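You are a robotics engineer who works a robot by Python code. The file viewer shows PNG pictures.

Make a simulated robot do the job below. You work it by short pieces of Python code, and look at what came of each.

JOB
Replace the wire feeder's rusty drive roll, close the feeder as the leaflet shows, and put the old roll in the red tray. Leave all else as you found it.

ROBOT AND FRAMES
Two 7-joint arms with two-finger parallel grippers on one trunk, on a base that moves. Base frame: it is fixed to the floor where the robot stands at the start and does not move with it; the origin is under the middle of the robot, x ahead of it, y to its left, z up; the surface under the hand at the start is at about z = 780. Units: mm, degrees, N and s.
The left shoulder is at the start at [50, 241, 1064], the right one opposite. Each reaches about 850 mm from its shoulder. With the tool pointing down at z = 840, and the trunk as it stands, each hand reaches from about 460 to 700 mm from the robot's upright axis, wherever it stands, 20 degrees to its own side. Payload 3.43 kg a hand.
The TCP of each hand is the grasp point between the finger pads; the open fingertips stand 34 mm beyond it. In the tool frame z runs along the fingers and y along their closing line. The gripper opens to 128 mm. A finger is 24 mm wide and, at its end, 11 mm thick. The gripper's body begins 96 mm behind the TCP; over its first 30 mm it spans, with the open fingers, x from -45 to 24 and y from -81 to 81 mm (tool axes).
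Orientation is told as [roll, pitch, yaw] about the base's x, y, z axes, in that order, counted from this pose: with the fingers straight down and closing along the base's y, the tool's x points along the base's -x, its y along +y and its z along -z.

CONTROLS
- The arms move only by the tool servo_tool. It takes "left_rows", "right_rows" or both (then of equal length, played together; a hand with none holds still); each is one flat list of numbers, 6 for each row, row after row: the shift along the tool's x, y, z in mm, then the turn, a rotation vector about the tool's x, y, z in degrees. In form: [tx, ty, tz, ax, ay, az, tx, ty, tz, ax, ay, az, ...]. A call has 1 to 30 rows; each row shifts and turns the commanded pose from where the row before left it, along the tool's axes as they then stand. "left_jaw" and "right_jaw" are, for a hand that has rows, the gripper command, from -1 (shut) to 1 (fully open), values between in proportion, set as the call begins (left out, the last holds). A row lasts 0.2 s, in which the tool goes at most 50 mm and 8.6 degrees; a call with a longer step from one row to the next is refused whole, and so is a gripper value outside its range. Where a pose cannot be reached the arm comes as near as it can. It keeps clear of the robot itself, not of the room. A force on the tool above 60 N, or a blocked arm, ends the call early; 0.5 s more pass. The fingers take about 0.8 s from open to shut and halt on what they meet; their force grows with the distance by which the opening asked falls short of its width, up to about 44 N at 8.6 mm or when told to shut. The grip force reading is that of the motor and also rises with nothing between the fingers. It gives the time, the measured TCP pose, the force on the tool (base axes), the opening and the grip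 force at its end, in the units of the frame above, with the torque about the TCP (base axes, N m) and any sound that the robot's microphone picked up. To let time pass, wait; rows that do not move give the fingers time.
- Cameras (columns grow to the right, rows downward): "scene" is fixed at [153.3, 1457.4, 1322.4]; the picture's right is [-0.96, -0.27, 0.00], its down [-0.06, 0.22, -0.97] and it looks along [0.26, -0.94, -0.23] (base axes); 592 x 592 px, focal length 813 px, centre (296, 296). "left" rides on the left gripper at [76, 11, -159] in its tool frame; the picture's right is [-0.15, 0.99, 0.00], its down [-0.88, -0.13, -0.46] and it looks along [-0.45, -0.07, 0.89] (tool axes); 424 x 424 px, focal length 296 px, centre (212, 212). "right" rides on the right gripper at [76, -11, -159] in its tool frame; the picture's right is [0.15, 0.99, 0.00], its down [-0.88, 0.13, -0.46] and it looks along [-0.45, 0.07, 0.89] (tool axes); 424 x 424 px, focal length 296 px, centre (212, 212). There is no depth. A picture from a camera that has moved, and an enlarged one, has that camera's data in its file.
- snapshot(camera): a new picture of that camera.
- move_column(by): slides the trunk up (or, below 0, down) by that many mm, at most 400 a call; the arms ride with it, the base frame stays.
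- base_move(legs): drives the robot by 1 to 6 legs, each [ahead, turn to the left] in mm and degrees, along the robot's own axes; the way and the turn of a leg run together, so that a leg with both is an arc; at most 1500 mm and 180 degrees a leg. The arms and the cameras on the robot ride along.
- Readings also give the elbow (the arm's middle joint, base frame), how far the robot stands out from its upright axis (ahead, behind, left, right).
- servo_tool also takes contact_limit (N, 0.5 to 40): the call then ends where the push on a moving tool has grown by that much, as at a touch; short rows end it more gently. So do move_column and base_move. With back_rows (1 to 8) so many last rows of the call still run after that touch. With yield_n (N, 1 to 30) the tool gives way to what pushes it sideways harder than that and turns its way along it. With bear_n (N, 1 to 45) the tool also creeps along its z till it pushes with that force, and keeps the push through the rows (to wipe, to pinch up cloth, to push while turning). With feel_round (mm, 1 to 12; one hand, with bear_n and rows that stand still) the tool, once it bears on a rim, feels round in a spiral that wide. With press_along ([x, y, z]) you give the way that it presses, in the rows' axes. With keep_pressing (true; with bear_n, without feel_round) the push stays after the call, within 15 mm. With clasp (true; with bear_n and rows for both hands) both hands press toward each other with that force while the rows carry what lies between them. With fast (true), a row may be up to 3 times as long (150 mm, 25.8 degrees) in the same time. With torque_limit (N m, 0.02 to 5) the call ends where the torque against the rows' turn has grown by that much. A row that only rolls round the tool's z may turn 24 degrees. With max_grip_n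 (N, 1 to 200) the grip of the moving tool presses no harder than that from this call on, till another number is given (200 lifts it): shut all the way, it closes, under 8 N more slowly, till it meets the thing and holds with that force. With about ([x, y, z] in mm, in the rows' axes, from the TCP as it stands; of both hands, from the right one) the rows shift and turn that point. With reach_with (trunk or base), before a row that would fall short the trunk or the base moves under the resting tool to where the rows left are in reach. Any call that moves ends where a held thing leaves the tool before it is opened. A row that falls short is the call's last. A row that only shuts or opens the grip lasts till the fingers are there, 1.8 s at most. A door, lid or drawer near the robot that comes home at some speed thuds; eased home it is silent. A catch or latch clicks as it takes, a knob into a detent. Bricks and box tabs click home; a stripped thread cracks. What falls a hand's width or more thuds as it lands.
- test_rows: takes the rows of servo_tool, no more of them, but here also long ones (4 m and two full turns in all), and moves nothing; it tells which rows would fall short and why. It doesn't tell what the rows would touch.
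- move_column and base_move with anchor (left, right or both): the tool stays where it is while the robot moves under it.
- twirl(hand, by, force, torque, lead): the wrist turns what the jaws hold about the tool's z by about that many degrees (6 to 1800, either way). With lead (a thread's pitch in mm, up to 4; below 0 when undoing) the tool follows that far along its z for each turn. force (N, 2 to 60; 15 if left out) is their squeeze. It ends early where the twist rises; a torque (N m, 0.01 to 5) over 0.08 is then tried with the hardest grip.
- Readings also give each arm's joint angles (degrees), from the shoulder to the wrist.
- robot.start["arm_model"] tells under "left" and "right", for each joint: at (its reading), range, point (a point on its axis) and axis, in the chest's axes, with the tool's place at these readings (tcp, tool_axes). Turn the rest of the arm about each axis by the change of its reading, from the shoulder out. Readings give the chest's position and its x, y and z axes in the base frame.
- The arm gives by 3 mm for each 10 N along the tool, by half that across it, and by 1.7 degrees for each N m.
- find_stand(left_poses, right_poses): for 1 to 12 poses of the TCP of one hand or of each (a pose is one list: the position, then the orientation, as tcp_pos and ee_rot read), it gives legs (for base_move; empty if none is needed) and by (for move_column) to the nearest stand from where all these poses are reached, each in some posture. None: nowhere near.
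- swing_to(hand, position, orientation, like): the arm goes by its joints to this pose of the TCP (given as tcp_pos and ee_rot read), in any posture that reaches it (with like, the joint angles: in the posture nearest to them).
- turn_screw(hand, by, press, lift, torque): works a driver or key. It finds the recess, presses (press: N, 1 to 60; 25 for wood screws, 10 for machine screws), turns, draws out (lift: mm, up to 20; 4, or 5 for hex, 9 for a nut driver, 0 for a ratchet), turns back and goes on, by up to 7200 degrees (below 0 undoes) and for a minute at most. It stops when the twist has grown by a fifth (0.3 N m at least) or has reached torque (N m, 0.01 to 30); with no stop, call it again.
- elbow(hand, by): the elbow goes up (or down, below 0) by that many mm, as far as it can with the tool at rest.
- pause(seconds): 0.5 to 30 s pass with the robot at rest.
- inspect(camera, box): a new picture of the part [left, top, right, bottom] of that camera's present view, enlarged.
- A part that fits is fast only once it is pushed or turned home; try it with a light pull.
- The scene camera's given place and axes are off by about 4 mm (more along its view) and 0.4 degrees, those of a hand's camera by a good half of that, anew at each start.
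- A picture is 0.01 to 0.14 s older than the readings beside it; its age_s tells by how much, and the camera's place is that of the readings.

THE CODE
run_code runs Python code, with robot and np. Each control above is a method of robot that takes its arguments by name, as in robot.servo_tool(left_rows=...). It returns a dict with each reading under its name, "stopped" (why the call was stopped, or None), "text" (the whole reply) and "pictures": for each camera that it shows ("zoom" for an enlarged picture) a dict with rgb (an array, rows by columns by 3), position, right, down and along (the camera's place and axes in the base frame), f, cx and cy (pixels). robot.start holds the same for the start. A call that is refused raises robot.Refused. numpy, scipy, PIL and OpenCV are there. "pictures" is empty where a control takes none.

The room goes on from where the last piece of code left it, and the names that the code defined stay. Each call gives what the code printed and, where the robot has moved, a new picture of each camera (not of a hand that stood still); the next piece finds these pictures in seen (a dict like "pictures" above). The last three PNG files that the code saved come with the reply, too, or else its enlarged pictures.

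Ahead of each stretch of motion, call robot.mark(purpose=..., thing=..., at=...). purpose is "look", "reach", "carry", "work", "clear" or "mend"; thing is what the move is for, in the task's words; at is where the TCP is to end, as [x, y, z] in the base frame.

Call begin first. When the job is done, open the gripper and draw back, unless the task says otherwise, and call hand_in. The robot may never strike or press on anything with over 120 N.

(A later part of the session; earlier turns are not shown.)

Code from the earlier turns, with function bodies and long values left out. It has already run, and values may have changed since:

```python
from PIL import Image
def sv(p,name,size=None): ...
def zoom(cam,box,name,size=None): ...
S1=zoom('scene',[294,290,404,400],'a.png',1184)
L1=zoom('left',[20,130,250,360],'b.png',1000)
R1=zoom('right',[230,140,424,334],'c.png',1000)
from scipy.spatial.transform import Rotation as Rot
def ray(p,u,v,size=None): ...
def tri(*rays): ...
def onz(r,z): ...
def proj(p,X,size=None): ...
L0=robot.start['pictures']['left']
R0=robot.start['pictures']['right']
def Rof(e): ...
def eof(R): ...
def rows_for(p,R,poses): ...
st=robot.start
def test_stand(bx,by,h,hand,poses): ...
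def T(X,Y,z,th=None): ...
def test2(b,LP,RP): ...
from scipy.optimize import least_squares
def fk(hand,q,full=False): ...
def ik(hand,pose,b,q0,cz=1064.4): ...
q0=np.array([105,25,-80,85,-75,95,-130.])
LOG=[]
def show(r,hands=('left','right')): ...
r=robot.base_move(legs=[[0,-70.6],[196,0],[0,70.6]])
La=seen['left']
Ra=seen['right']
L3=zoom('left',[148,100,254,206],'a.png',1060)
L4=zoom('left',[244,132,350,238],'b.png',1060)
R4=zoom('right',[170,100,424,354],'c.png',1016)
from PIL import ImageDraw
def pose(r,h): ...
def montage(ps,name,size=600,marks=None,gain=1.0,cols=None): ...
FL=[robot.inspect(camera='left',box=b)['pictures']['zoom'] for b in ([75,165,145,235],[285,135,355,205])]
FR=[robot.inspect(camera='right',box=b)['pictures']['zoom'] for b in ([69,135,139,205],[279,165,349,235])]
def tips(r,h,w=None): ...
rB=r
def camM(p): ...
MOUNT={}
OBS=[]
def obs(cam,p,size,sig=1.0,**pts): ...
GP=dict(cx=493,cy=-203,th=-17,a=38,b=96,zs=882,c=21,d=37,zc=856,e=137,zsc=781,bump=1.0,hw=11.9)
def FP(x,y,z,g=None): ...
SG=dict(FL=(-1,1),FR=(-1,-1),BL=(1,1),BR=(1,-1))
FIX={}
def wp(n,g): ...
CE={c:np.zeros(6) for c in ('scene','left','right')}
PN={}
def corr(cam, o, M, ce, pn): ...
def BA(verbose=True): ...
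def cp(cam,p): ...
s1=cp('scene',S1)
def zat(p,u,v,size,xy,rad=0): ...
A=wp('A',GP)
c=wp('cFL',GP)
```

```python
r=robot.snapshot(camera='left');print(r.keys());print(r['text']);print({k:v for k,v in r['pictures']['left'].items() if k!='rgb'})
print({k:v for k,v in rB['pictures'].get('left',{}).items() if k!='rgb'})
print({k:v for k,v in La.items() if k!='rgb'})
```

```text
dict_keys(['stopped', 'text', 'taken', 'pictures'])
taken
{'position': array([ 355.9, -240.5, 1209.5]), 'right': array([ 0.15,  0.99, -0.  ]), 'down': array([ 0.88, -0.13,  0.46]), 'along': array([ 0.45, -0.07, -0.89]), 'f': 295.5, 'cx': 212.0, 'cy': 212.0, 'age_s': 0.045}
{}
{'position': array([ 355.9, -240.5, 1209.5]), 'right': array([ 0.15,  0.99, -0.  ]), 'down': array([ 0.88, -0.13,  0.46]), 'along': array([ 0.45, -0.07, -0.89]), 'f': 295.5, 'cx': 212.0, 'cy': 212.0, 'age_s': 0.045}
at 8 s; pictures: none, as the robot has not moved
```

```python
import inspect as _i
from scipy.spatial.transform import Slerp
MOUNT['left']=(np.array([77.5,11.5,-159]),MOUNT['left'][1]);MOUNT['right']=(np.array([77.7,-11.4,-159]),MOUNT['right'][1])
CMD={'left':(np.array([432.0,-251.7,1048.0]),Rof([0,0,0.03])),'right':(np.array([422.1,-593.1,1024.2]),Rof([0,0,-0.07]))}
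CP0={}
def jaw(w): return float(np.clip(w/64-1,-1,1))
def plan(hand,wps,vmax=45,acc=14,blend=35,vend=4,n=None):
    P=[CMD[hand][0]];Rs=[CMD[hand][1]]
    for w in wps:
        P.append(np.array(w[0],float));Rs.append(Rs[-1] if w[1] is None else (Rof(w[1]) if np.ndim(w[1])==1 else w[1]))
    m=len(P)-1;sl=Slerp(np.arange(m+1),Rot.from_matrix(Rs))
    Q=[np.r_[p,i] for i,p in enumerate(P)];pts=[Q[0]]
    for i in range(1,m):
        l0=np.linalg.norm(P[i]-P[i-1]);l1=np.linalg.norm(P[i+1]-P[i]);b=wps[i-1][2] if len(wps[i-1])>2 else blend
        a=Q[i]+(Q[i-1]-Q[i])*min(b/max(l0,1e-6),.5);c=Q[i]+(Q[i+1]-Q[i])*min(b/max(l1,1e-6),.5)
        for t in np.linspace(0,1,12): pts.append((1-t)**2*a+2*t*(1-t)*Q[i]+t*t*c)
    pts.append(Q[-1]);pts=np.array(pts);rr=sl(np.clip(pts[:,3],0,m))
    ds=np.maximum(np.linalg.norm(np.diff(pts[:,:3],axis=0),axis=1),np.degrees((rr[:-1].inv()*rr[1:]).magnitude())*5.8)+1e-9
    s=np.r_[0,np.cumsum(ds)];k=1
    def prof(k): i=np.arange(k);return np.minimum(vmax,np.minimum(acc*(i+.7),vend+acc*(k-1-i)))
    while prof(k).sum()<s[-1]: k+=1
    if n: k=max(k,n)
    v=prof(k);ss=np.cumsum(v)/v.sum()*s[-1]
    X=np.stack([np.interp(ss,s,pts[:,j]) for j in range(4)],1)
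    return [(x[:3],sl(float(np.clip(x[3],0,m))).as_matrix()) for x in X]
LAST={}
def run(plans,w={},hold=0,test=True,quiet=False,**kw):
    n=max(len(p) for p in plans.values())+hold;a={}
    for h,p in plans.items():
        p=list(p)+[p[-1]]*(n-len(p));a[h+'_rows']=rows_for(*CMD[h],p)
    if test:
        t=robot.test_rows(**a)['text']
        if 'fall short' in t: raise RuntimeError(t)
    for h,x in w.items(): a[h+'_jaw']=jaw(x)
    r=robot.servo_tool(**a,**kw);LOG.append(r);LAST['r']=r
    for h,p in plans.items():
        CMD[h]=p[-1] if not r['stopped'] else pose(r,h)
        P,R=pose(r,h)
        if not quiet: print(h,'rows',n,'read-cmd',P-p[-1][0],Rot.from_matrix(R@p[-1][1].T).as_rotvec(degrees=True))
    if not quiet: show(r,list(plans))
    return r
def go(hand,wps,w=None,hold=0,pk={},**kw):
    return run({hand:plan(hand,wps,**pk)},{} if w is None else {hand:w},hold,**kw)
def at(p,z): return np.array([p[0],p[1],z],float)
def mark(purpose,thing,p): robot.mark(purpose=purpose,thing=thing,at=[round(float(x),1) for x in p])
l4=cp('left',L4);l3=cp('left',L3);A=wp('A',GP);B=wp('B',GP)
for uv in [(810,1002),(860,1020),(920,1012),(972,978)]:
    d=onz(ray(l4,*uv,1060),A[2])-A;print(np.hypot(*d[:2]).round(1),np.degrees(np.arctan2(d[1],d[0])).round(1))
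for uv in [(286,355),(298,415),(343,472),(408,497),(474,487),(528,440),(551,372)]:
    d=onz(ray(l3,*uv,1060),B[2])-B;print(np.hypot(*d[:2]).round(1),np.degrees(np.arctan2(d[1],d[0])).round(1))
mark('reach','back left cover nut',at(A,913))
r=go('left',[(at(A,985),[0,0,-17]),(at(A,945),None)],w=46)
```

```text
13.9 -44.4
13.9 -14.7
13.9 15.6
13.6 46.4
13.8 -104.6
13.7 -77.8
13.8 -45.7
13.7 -14.6
13.8 15.7
13.8 48.4
14.1 80.3
left rows 9 read-cmd [-1.28  0.18  0.8 ] [-0.13  0.25 -0.1 ]
t=9.8 stop=None
 l p=[551.8, -122.3, 945.8] e=[-0.2, 0.2, -17.1] F=[-0.4, 0.0, -0.1] M=[-0.01, 0.0, 0.01] w=45.9 g=0.1 q=[105, 19, -90, 82, -76, 97, -133]
  left joints allow a turn about the tool's z of: [40.0, -330.0]
at 10 s; pictures: scene, left
```

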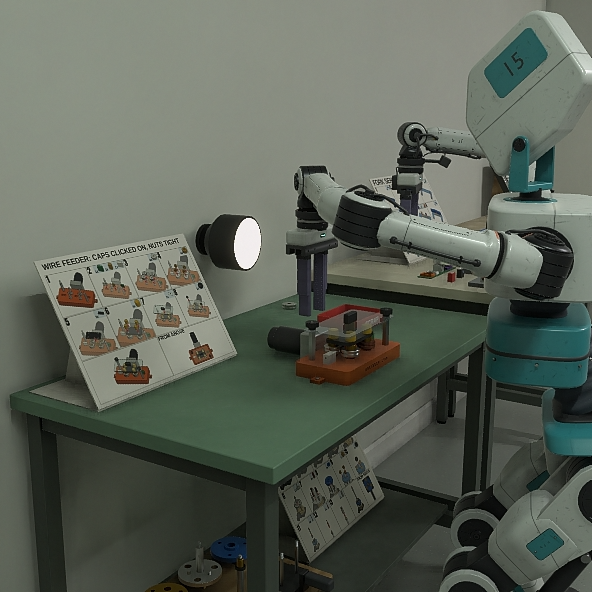

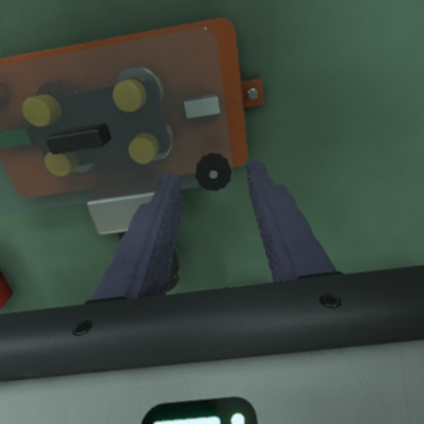

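```python
def Z(cam,box): return robot.inspect(camera=cam,box=[float(b) for b in box])['pictures']['zoom']
L5=Z('left',[160,125,266,231]);L6=Z('left',[10,30,280,300]);S6=Z('scene',[265,275,363,373])
print(L5['position'])
montage([L5],'a.png',1060,gain=1.6);montage([L6],'b.png',1080,gain=1.5);montage([cp('scene',S6)],'c.png',1184,[tips(r,'left')],gain=1.6)
```

```text
[ 484.1  -87.8 1106.5]
at 10 s; pictures: a.png, b.png, c.png
```

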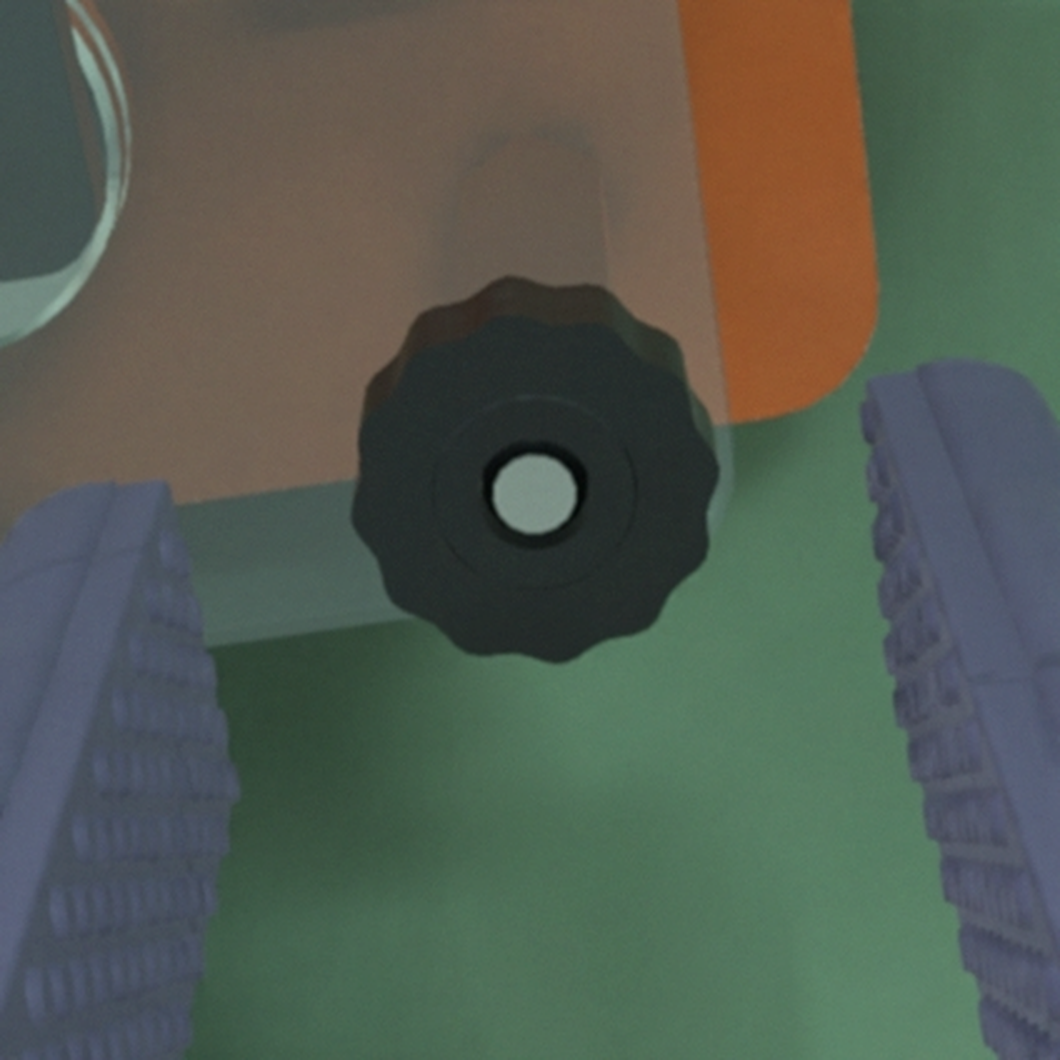

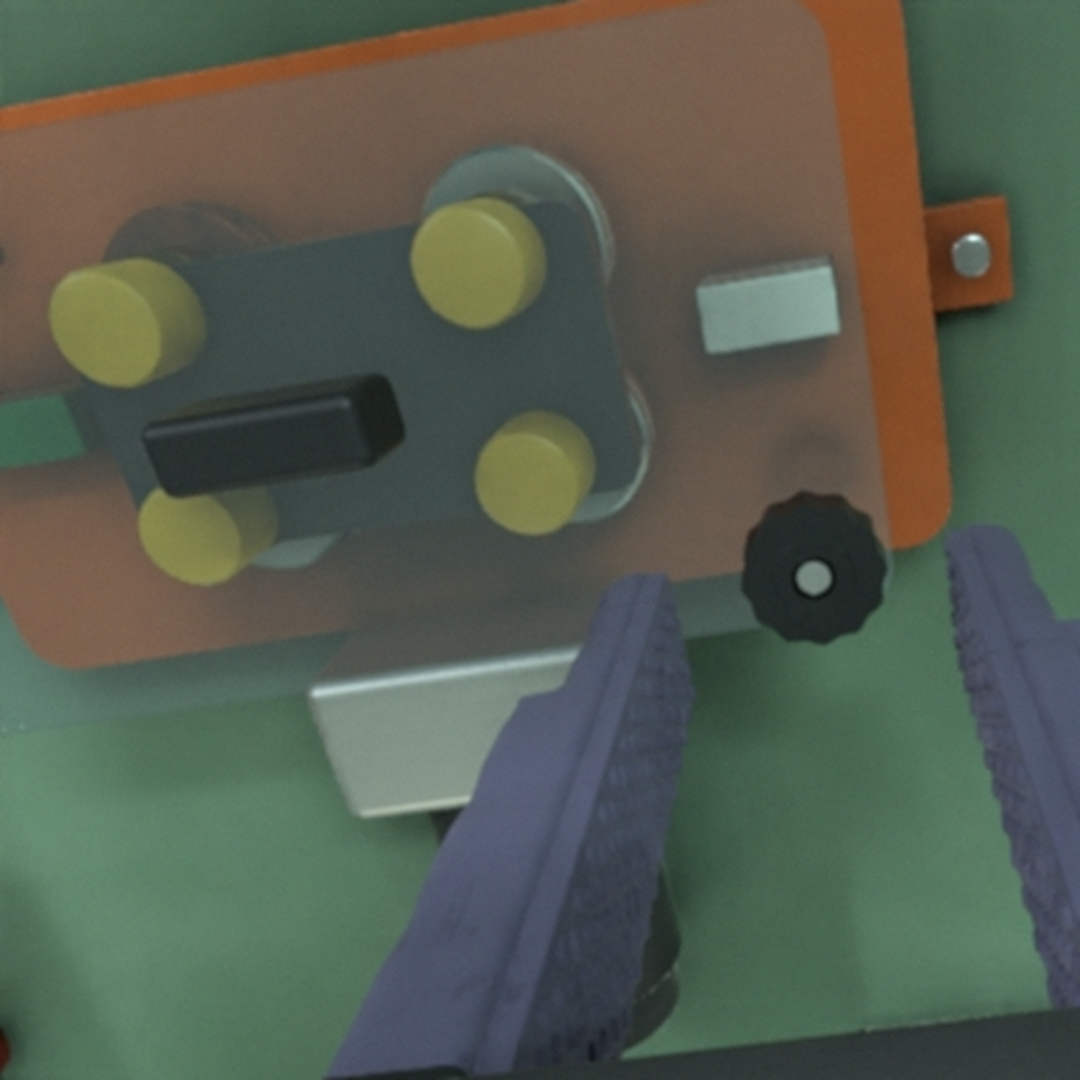

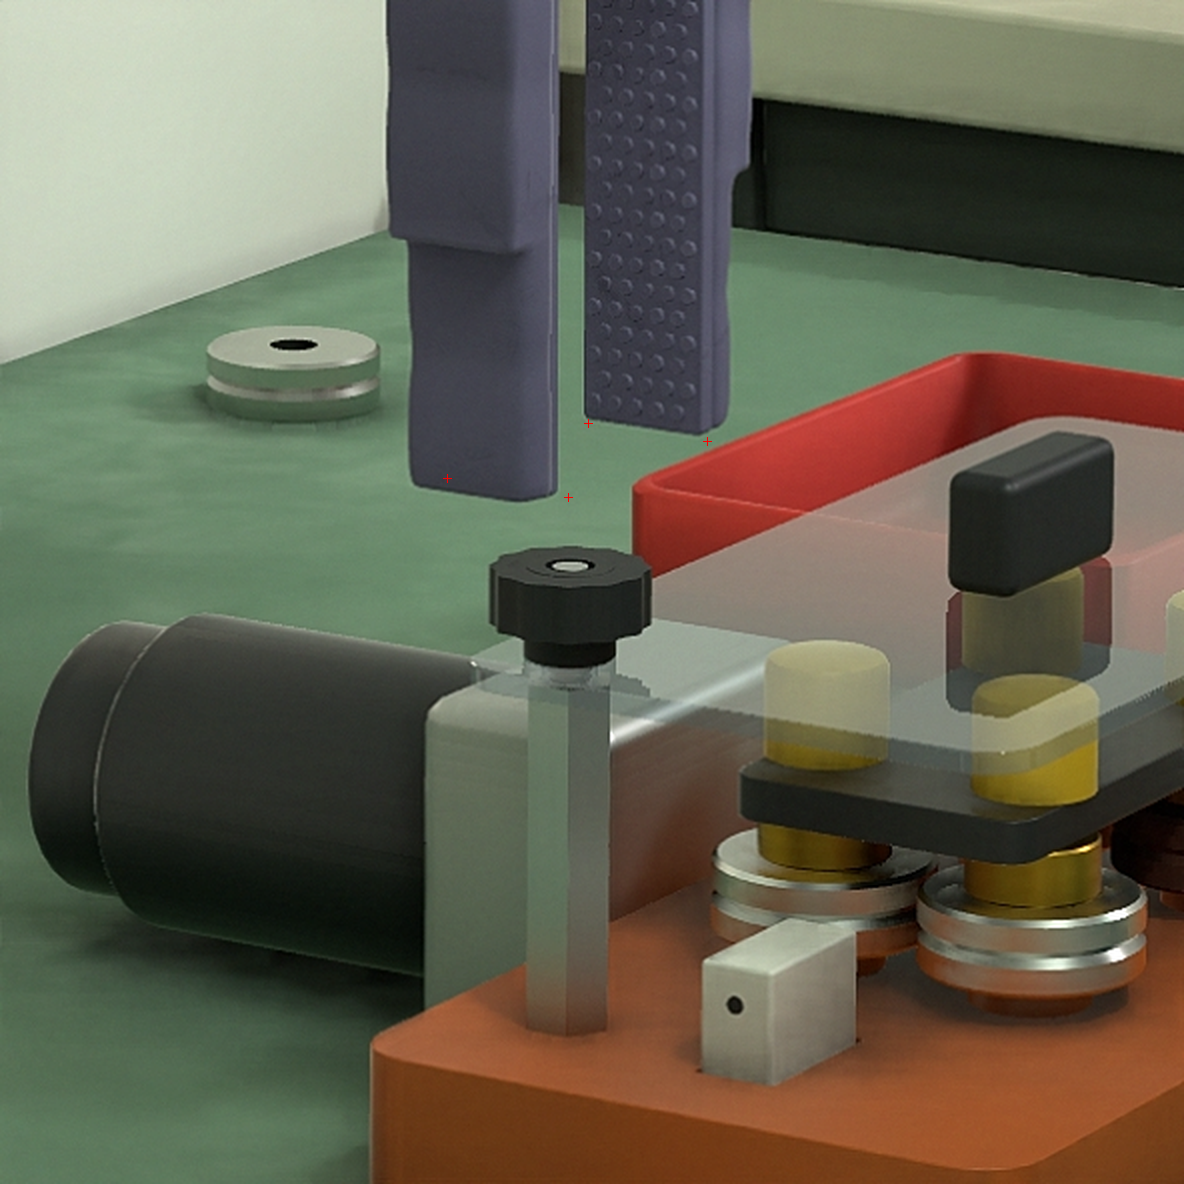

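```python
obs('left',L5,1060,A=(535,494));obs('left',L6,1080,0.7,sL=(971,255),cFL=(470,262),cBL=(526,483),cFR=(107,327))
kL=OBS[-1]['key']
FIX['f1']=(kL,np.array([-11.8,-24.3,34]));FIX['f2']=(kL,np.array([11.8,-24.3,34]));FIX['f3']=(kL,np.array([11.8,24.3,34]))
obs('scene',S6,1184,f1=(584,417),f2=(702,436),f3=(558,492),A=(569,566))
BA()
l5=cp('left',L5);print(l5['P'],eof(l5['R']),CMD['left'][0],PN[kL])
A=wp('A',GP);print(A,'nut in tool',l5['R'].T@(A-l5['P']))
```

```text
cx=489.48(0.36) cy=-198.93(0.34) th=-16.80(0.09) a=40.18(0.17) b=92.10(0.20) zs=893.27(0.49) c=20.96(0.10) d=36.12(0.11) zc=866.84(0.53) e=137.46(0.29) zsc=791.03(0.62) bump=1.04(0.20) hw=11.80(0.06)
scene [-1.49 -0.89 -4.98  0.28  0.17 -0.11]
left [-0.79  1.17  3.64 -0.11 -0.01  0.16]
right [-0.29 -0.37 -0.46 -0.17 -0.09  0.14]
rms 1.04 [('left', 'cFL', 2.7)]
[ 554.63 -122.02  947.11] [ -0.15  -0.02 -17.06] [ 553.08 -122.48  945.  ] [-0.04 -0.01 -0.43 -0.   -0.01  0.06]
[ 554.57 -122.37  893.27] nut in tool [-0.02 -0.21 53.84]
at 10 s; pictures: none, as the robot has not moved
```

```python
GA=at(CMD['left'][0],912.7)+[0,-0.2,0]
mark('reach','back left cover nut',GA)
r=go('left',[(GA,[0,0,-29.6])],w=38)
mark('work','back left cover nut',GA)
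r=robot.twirl(hand='left',by=-360,force=25,torque=1.0,lead=-1.0);LOG.append(r);show(r,['left'])
S7=Z('scene',[265,275,363,373]);L7=Z('left',[160,125,266,231])
montage([S7],'a.png',1184,gain=1.6);montage([L7],'b.png',700,gain=1.6)
```

```text
left rows 5 read-cmd [ 0.52 -0.32  0.9 ] [ 0.04 -0.14  0.3 ]
t=11.3 stop=None
 l p=[553.6, -123.0, 913.6] e=[0.1, -0.1, -29.3] F=[-0.6, 0.9, 0.4] M=[-0.01, 0.01, 0.02] w=37.7 g=0.1 q=[102, 19, -91, 84, -80, 94, -144]
  left joints allow a turn about the tool's z of: [20.0, -340.0]
t=23.8 stop=None
 l p=[553.7, -122.5, 917.1] e=[0.1, 0.2, 150.6] F=[0.8, 0.2, 0.2] M=[0.01, 0.0, -0.02] w=41.3 g=0.1 q=[104, 19, -94, 84, -76, 92, 35]
  fingers rolled: -360.0 | strokes: 3
at 24 s; pictures: scene, left, a.png, b.png
```

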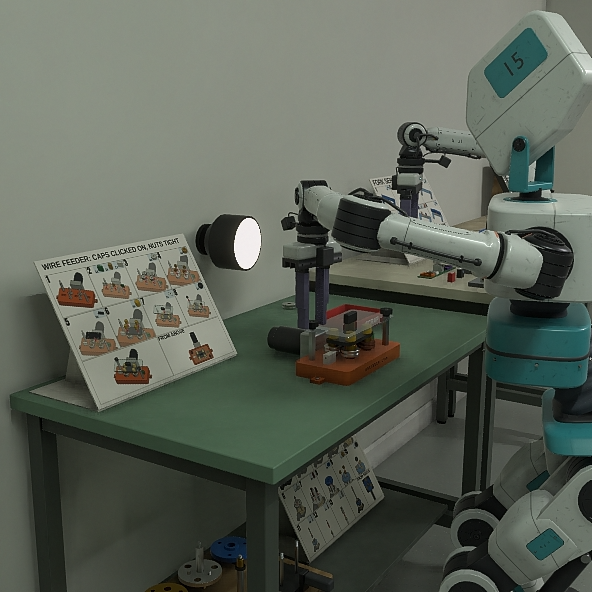

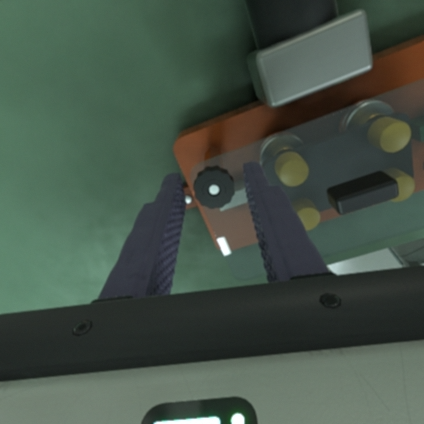

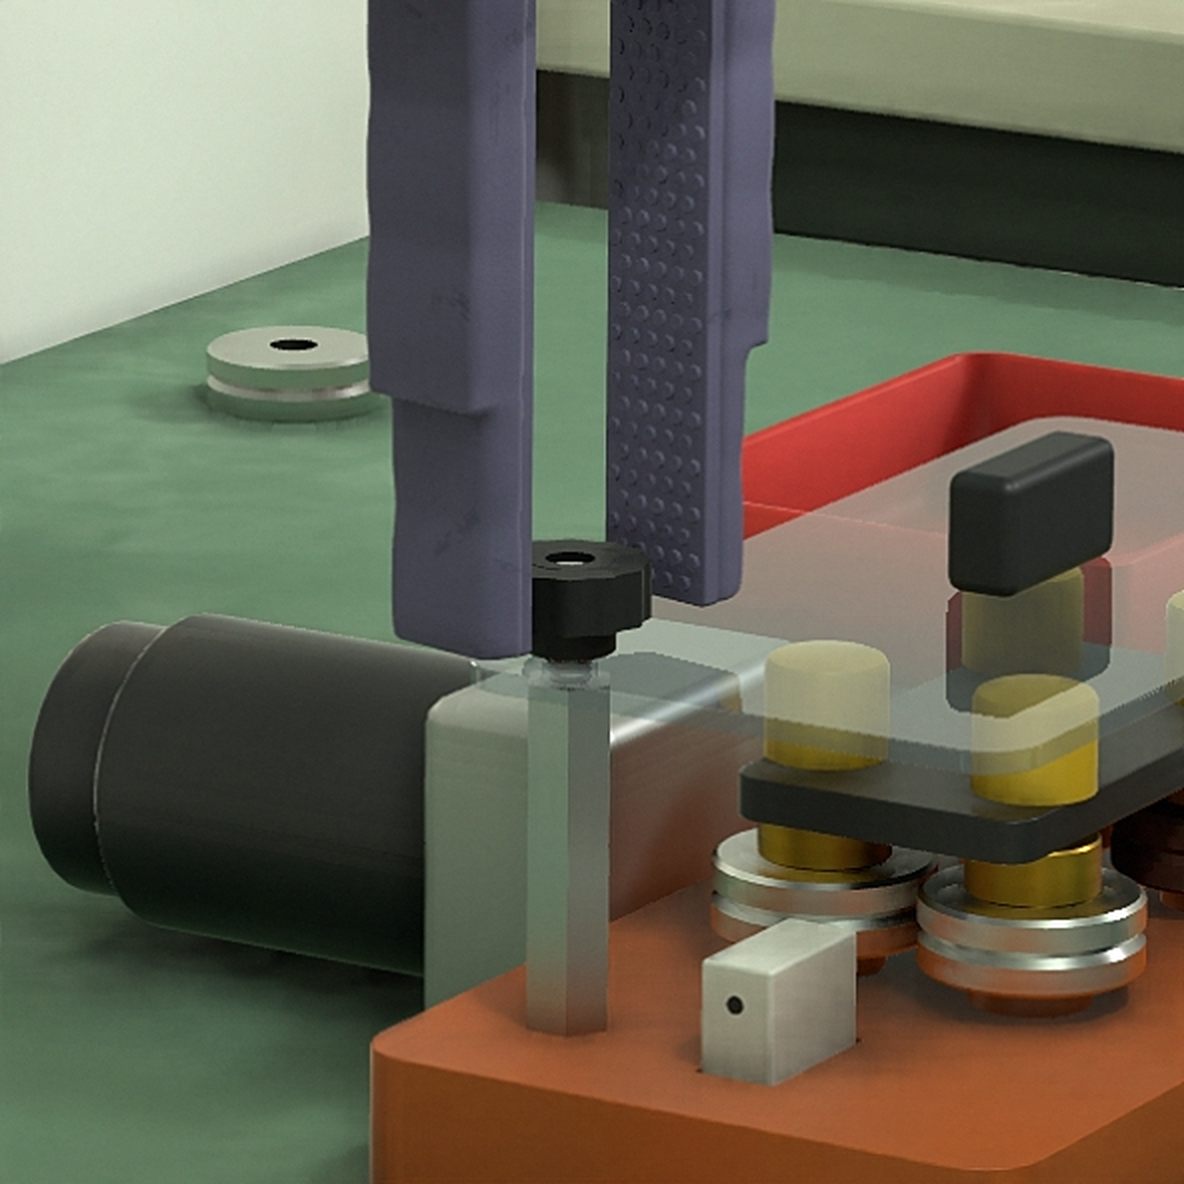

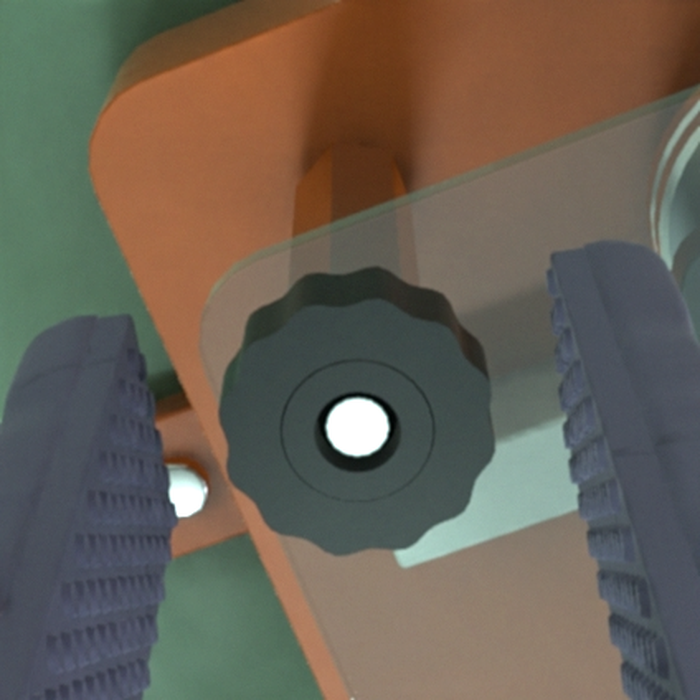

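```python
r=robot.twirl(hand='left',by=-1800,force=15,lead=-1.25);LOG.append(r);show(r,['left'])
S7=Z('scene',[265,275,363,373]);L7=Z('left',[160,125,266,231])
montage([S7,L7],'a.png',800,gain=1.6)
```

```text
t=72.9 stop=it has come off its thread and is still held
 l p=[554.7, -121.7, 923.6] e=[0.4, 0.4, -88.4] F=[0.0, -0.4, -0.3] M=[-0.01, 0.0, 0.0] w=26.7 g=13.2 q=[98, 19, -83, 83, -84, 100, 157]
  fingers rolled: -1200.0 | strokes: 8 | stopped: it has come off its thread and is still held
at 73 s; pictures: scene, left, a.png
```

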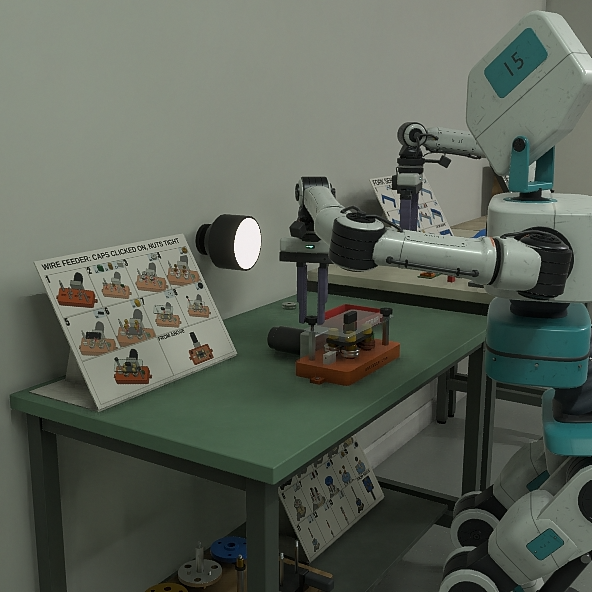

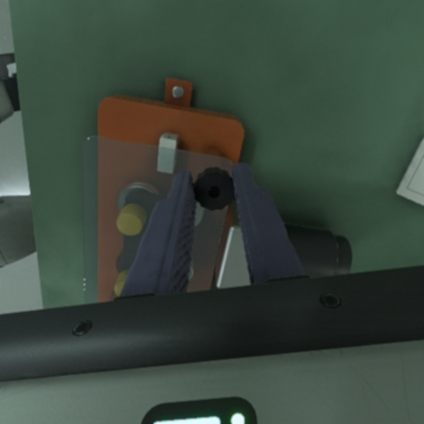

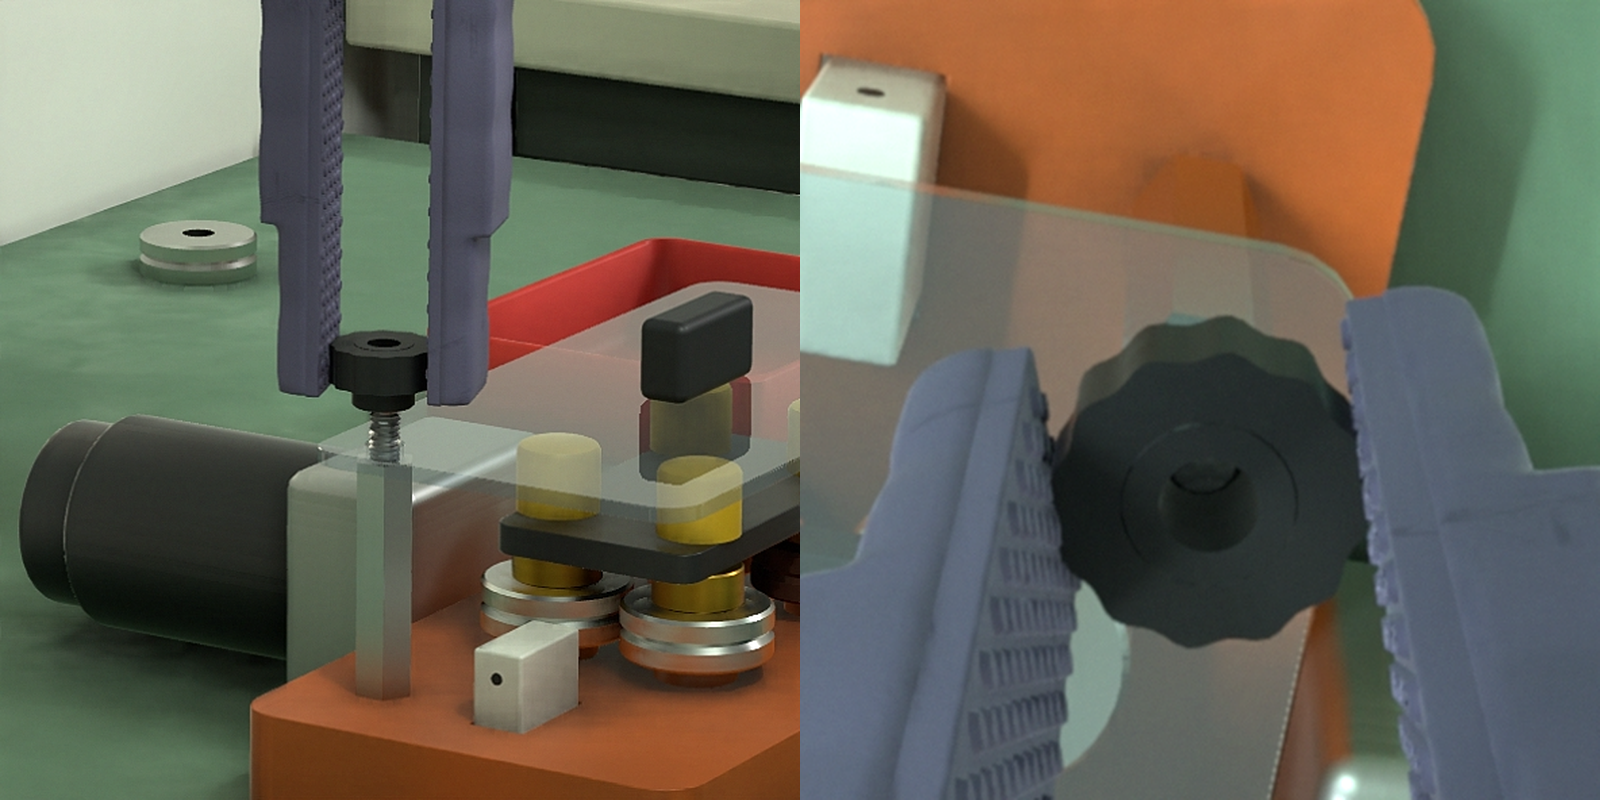

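```python
def Y(y): return [0,0,y+GP['th']]
def seenpose(h):
    q=cp(h,robot.snapshot(camera=h)['pictures'][h]);return q['P'],q['R']
print(seenpose('left')[0],eof(seenpose('left')[1]))
CMD['left']=pose(r,'left');OFFA=pose(r,'left')
NA=FP(105,165,0)
mark('carry','back left cover nut',at(NA,818))
p0=CMD['left'][0]
r=go('left',[(at(p0,960),None,20),(at(NA,950),Y(268),40),(at(NA,823),None)])
pl=[(at(NA,823-i),CMD['left'][1]) for i in range(1,9)]
r=run({'left':pl},contact_limit=2.5)
S7=Z('scene',[225,320,323,418]);L7=Z('left',[160,125,266,231])
montage([S7,L7],'a.png',700,gain=1.6)
```

```text
[ 555.69 -123.23  925.32] [  0.37   0.23 -88.32]
left rows 10 read-cmd [-2.48  0.81 -0.1 ] [0.13 0.06 0.2 ]
t=75.3 stop=None
 l p=[635.2, -70.5, 822.9] e=[-0.1, 0.1, -108.6] F=[-0.2, 0.4, 1.1] M=[0.03, 0.01, -0.01] w=25.9 g=41.6 q=[90, 18, -91, 65, -90, 90, 118]
  left joints allow a turn about the tool's z of: [290.0, -50.0]
left rows 8 read-cmd [-1.98 -0.09  3.6 ] [0.13 0.06 0.2 ]
t=77.6 stop=stopped in row 8 (left hand): the force on the tool changed by as much as was asked; the commanded pose now lies on the row's line, as far along as the tool got
 l p=[635.7, -71.4, 818.6] e=[-0.1, 0.1, -108.6] F=[0.1, 0.2, 0.3] M=[-0.02, -0.03, -0.06] w=25.9 g=42.0 q=[89, 18, -91, 65, -90, 89, 118]
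  left joints allow a turn about the tool's z of: [290.0, -50.0] | stopped in row 8 (left hand): the force on the tool changed by as much as was asked; the commanded pose now lies on the row's line, as far along as the tool got
at 78 s; pictures: scene, left, a.png
```

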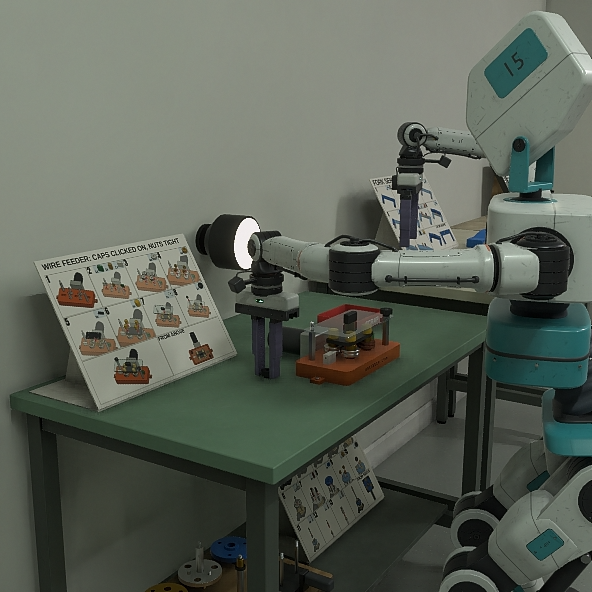

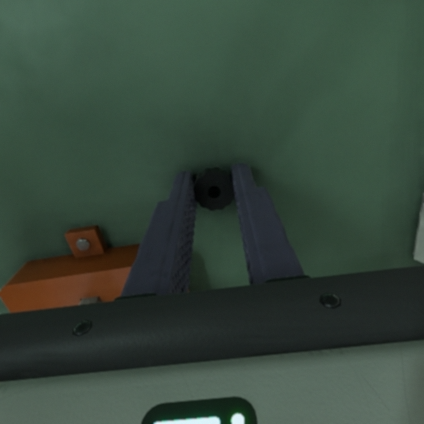

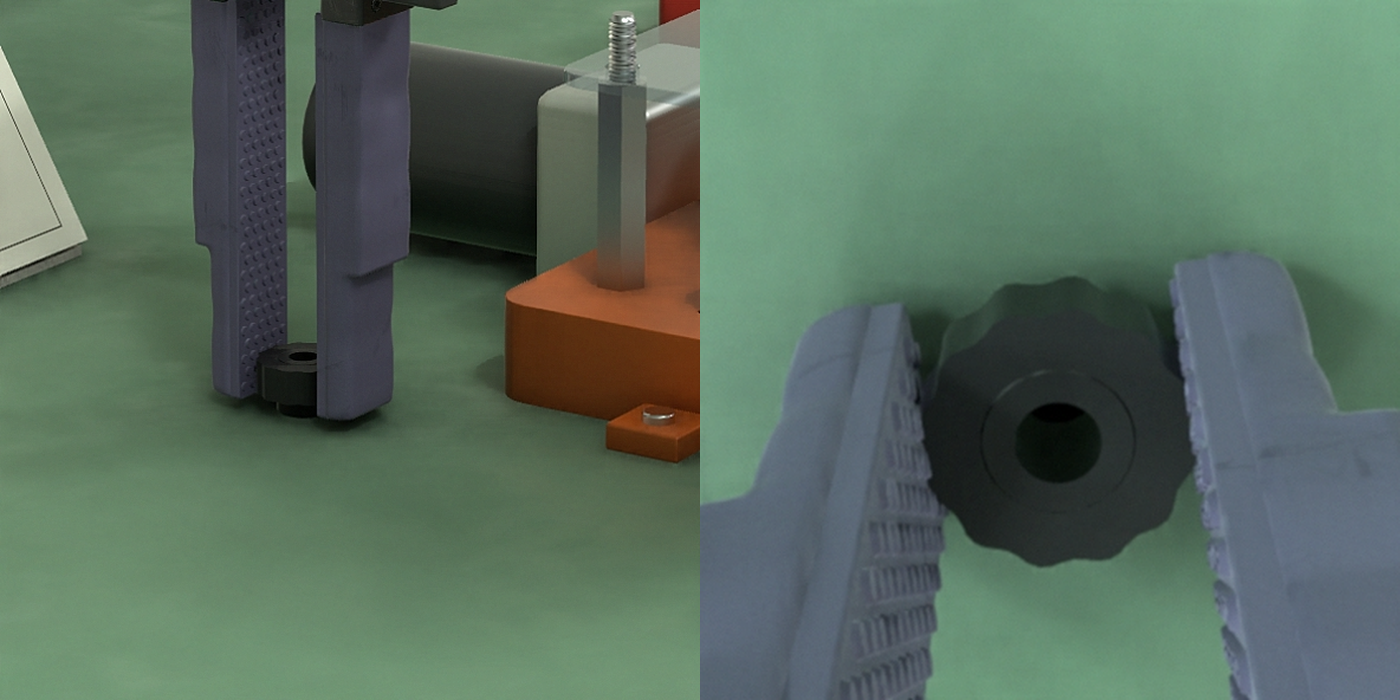

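```python
SPOT={};SPOT['A']=pose(r,'left');PICS={'A':L7}
p0=CMD['left'][0]
mark('clear','back left cover nut',at(p0,945))
pl=[CMD['left']]*3+plan('left',[(at(p0,945),None)],acc=10)
r=run({'left':pl},{'left':40})
B=wp('B',GP)
q,e,el=ik('right',[425,-400,1005,0,0,-45],(65,-185,0),q0);print(q,e)
qa=np.array(r['right_joint angles'])
for t in np.linspace(0,1,6):
    P,R=fk('right',qa+(q-qa)*t);print(P+[65,-185,1064],eof(R))
mark('reach','front right cover nut',at(B,913))
r=robot.swing_to(hand='right',position=[425,-400,1005],orientation=[0,0,-45],like=[float(x) for x in q]);LOG.append(r);show(r)
CMD['right']=pose(r,'right')
r=go('right',[(at(B,985),[0,0,-85]),(at(B,945),[0,0,-89.6])],w=44)
R7=Z('right',[160,125,266,231]);S7=Z('scene',[330,270,428,368])
montage([R7],'a.png',1060,gain=1.6);montage([S7],'b.png',1184,gain=1.6)
```

```text
left rows 10 read-cmd [-1.6  0.2 -1.2] [-0. -0. -0.]
t=80.2 stop=None
 l p=[634.1, -71.2, 943.8] e=[-0.1, 0.1, -108.6] F=[0.5, 0.8, 0.4] M=[0.02, 0.06, 0.02] w=40.1 g=0.1 q=[101, 16, -86, 60, -84, 101, 116]
  left joints allow a turn about the tool's z of: [280.0, -50.0]
[122.67  52.34 -93.58 115.89 -62.06 101.1  -69.33] 0.002332151683200206
[ 422.32 -592.96 1025.28] [-0.04 -0.09 -0.08]
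[ 398.95 -608.77  996.14] [ 12.38   1.75 -21.71]
[ 407.56 -563.88  968.66] [ 21.15  10.17 -30.94]
[ 424.52 -488.75  967.85] [ 21.09  16.33 -32.74]
[ 428.27 -423.22  984.18] [ 11.91  14.   -35.97]
[ 425.  -400.  1004.6] [ -0.   0. -45.]
t=84.6 stop=None
 l p=[634.4, -71.5, 943.4] e=[-0.1, 0.1, -108.6] F=[0.2, -0.2, 0.7] M=[0.04, 0.01, 0.01] w=40.1 g=0.0 q=[101, 16, -86, 60, -84, 101, 116]
 r p=[425.8, -400.5, 1005.3] e=[-0.3, 0.0, -44.8] F=[-0.2, 0.2, 0.1] M=[-0.01, 0.0, -0.01] w=128.0 g=0.0 q=[118, 52, -88, 116, -63, 104, -68]
right rows 10 read-cmd [ 0.7 -0.5 -0.1] [ 0.1  0.  -0.2]
t=86.9 stop=None
 r p=[425.1, -276.0, 944.9] e=[0.0, 0.1, -89.8] F=[-0.2, -0.6, -0.4] M=[0.0, -0.02, 0.01] w=43.7 g=0.0 q=[118, 31, -98, 115, -66, 86, -9]
  right joints allow a turn about the tool's z of: [220.0, -170.0]
at 87 s; pictures: scene, right, left, a.png, b.png
```

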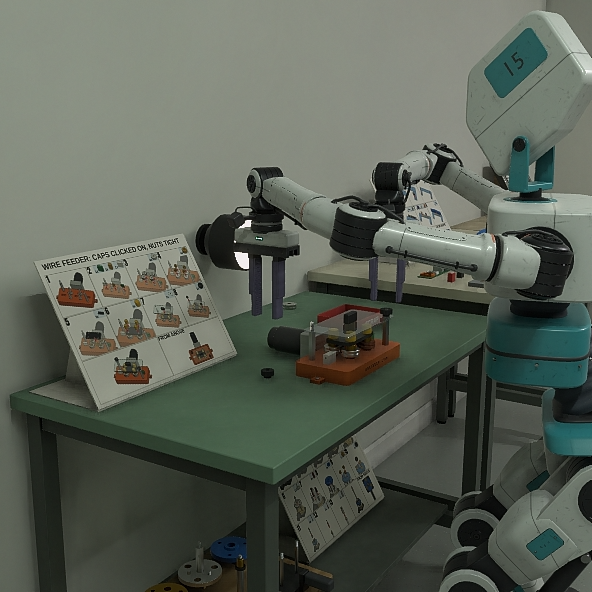

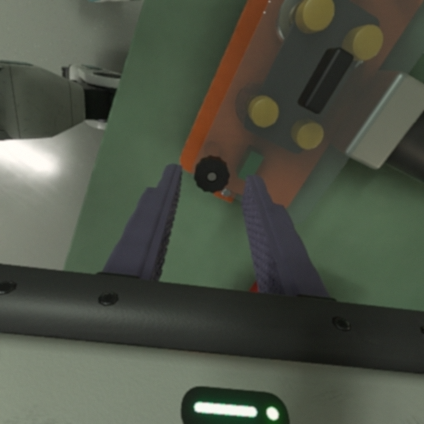

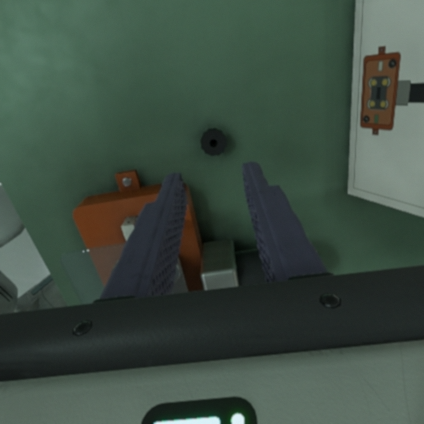

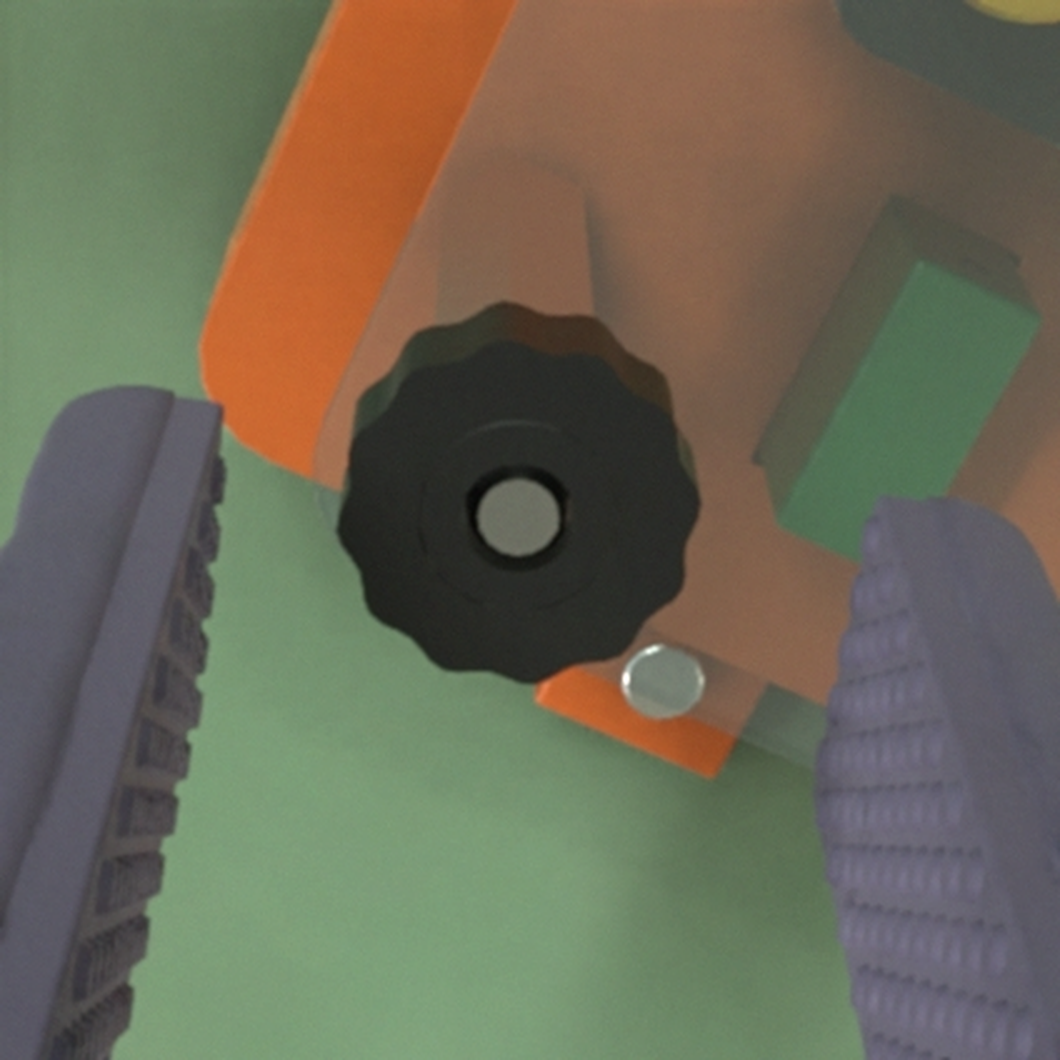

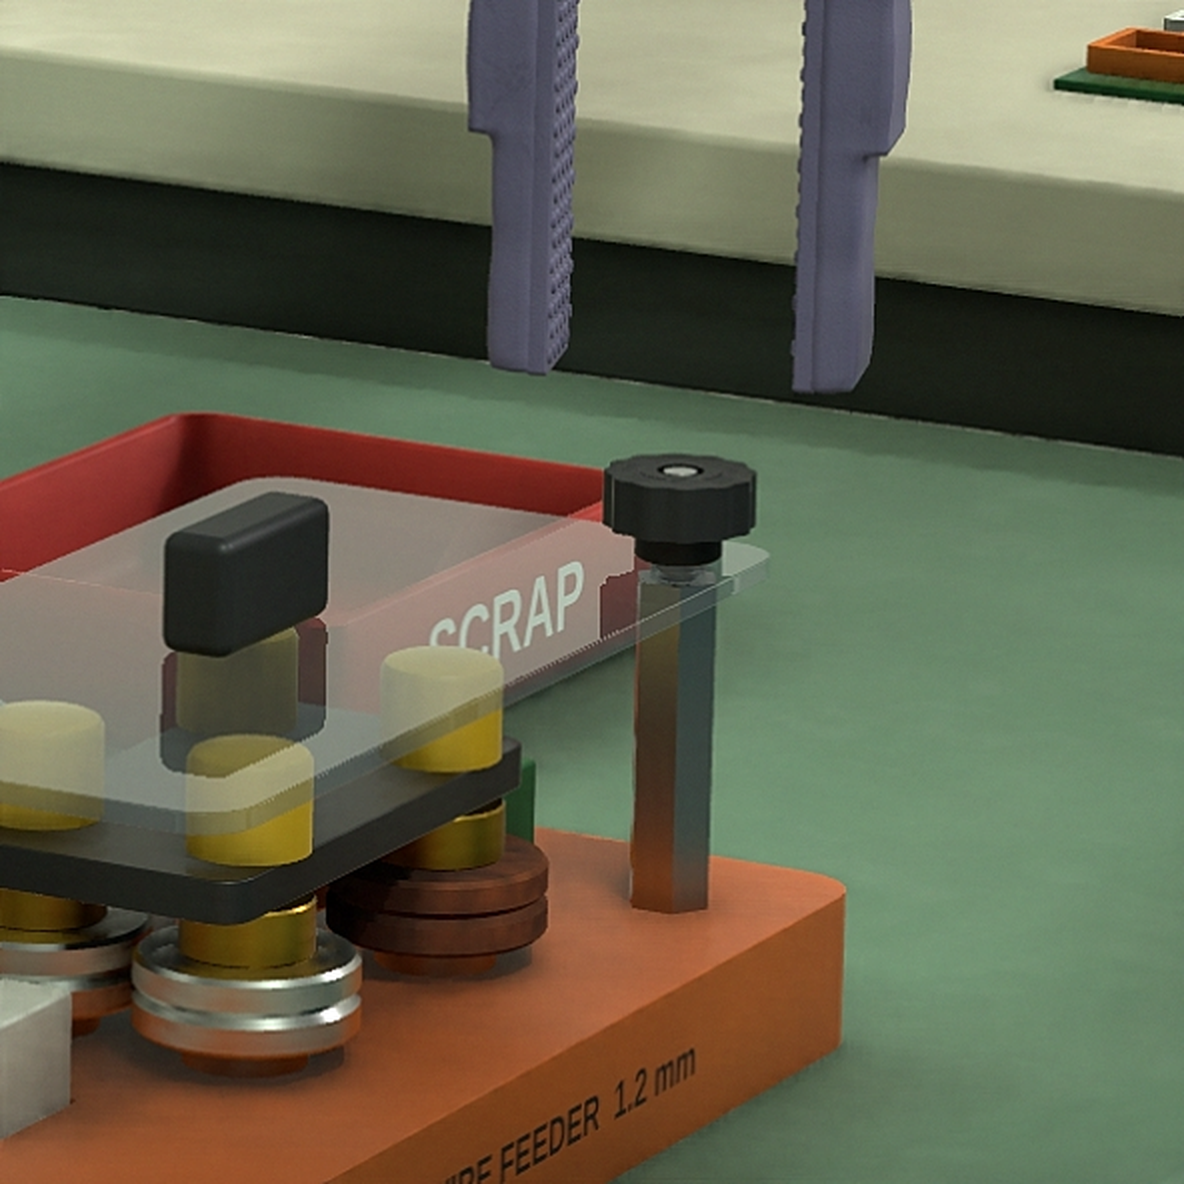

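```python
from scipy import ndimage as ndi
def zoomat(cam,X,half=None):
    s=cp(cam,robot.snapshot(camera=cam)['pictures'][cam]);n=s['rgb'].shape[0];half=half or (49.4 if cam=='scene' else 35.4)
    u,v=np.clip(proj(s,X),half,n-half);return Z(cam,[u-half,v-half,u+half,v+half])
def circ(q,X,rad,srch=2.5,arc=(0,360),fitr=False):
    # fits a level circle of known radius; q is a corrected picture; returns centre, radius, rms, inliers
    im=ndi.gaussian_filter(np.array(q['rgb']).astype(float),(1,1,0));X=np.array(X,float)
    an=np.radians(np.arange(arc[0],arc[1],4));U=np.c_[np.cos(an),np.sin(an),0*an]
    def samp(P):
        uv=proj(q,P)-0.5;return np.stack([ndi.map_coordinates(im[...,c],[uv[...,1],uv[...,0]],order=1,mode='nearest') for c in range(3)],-1)
    def grad(P,U): return np.linalg.norm(samp(P+0.15*U)-samp(P-0.15*U),axis=-1)
    g=np.arange(-srch,srch+.01,.15);D=np.array([[a,b,0] for a in g for b in g])
    sc=np.sqrt(grad(X+D[:,None]+rad*U[None],U[None])).mean(1);X=X+D[sc.argmax()]
    rs=rad+np.arange(-.45,.451,.03);G=grad(X+rs[:,None,None]*U[None],U[None]);E=X+rs[G.argmax(0)][:,None]*U
    s=least_squares(lambda x:np.linalg.norm(E[:,:2]-x[:2],axis=1)-(x[2] if fitr else rad),np.r_[X[:2],rad],loss='cauchy',f_scale=.06)
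    return np.r_[s.x[:2],X[2]],round(float(s.x[2]),2),round(float(np.median(np.abs(s.fun))),3)
def ring(X,rad,n=16): a=np.arange(n)*2*np.pi/n;return list(np.array(X)+rad*np.c_[np.cos(a),np.sin(a),0*a])
obs('right',R7,1060,B=(518.5,517),sR=(663,682));kR=OBS[-1]['key']
FIX['f4']=(kR,np.array([11.8,23,34]));FIX['f5']=(kR,np.array([11.8,-23,34]))
obs('scene',S7,1184,f4=(549,374),f5=(793,390),B=(680,471))
qs=[];mk=[]
for n in ('cFR','cBR','cBL'):
    p=zoomat('right',wp(n,GP));q=cp('right',p);X,rad,e=circ(q,wp(n,GP),10.8,fitr=True);print(n,X-wp(n,GP),rad,e)
    obs('right',p,424,1.0,**{n:tuple(proj(q,X))});qs.append(q);mk.append(ring(X,rad))
montage(qs,'a.png',500,mk,1.5)
BA()
r7=cp('right',R7);B=wp('B',GP);print(r7['P'],eof(r7['R']),CMD['right'][0]);print(B,'nut in tool',r7['R'].T@(B-r7['P']),B-r7['P'])
```

```text
cFR [-2.1 -0.2  0. ] 10.87 0.07
cBR [-2.83 -0.01  0.  ] 10.89 0.061
cBL [-2.13 -0.75  0.  ] 10.57 0.099
cx=489.12(0.29) cy=-199.00(0.29) th=-16.86(0.08) a=40.15(0.14) b=92.28(0.18) zs=892.65(0.38) c=20.97(0.09) d=36.19(0.09) zc=866.10(0.41) e=137.66(0.26) zsc=790.41(0.54) bump=1.10(0.17) hw=11.80(0.06)
scene [-1.36 -1.17 -6.46  0.25  0.17 -0.06]
left [-0.76  1.38  3.51 -0.05 -0.02  0.17]
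right [-0.17  0.05 -0.68 -0.06 -0.11  0.14]
rms 1.11 [('left', 'cFL', 2.8), ('scene', 'f4', 2.3), ('right', 'cBR', 2.2)]
[ 424.4  -275.45  945.76] [  0.16   0.08 -89.77] [ 424.4 -275.5  945. ]
[ 423.93 -275.67  892.65] nut in tool [-0.29 -0.62 53.11] [ -0.47  -0.21 -53.11]
at 87 s; pictures: a.png
```

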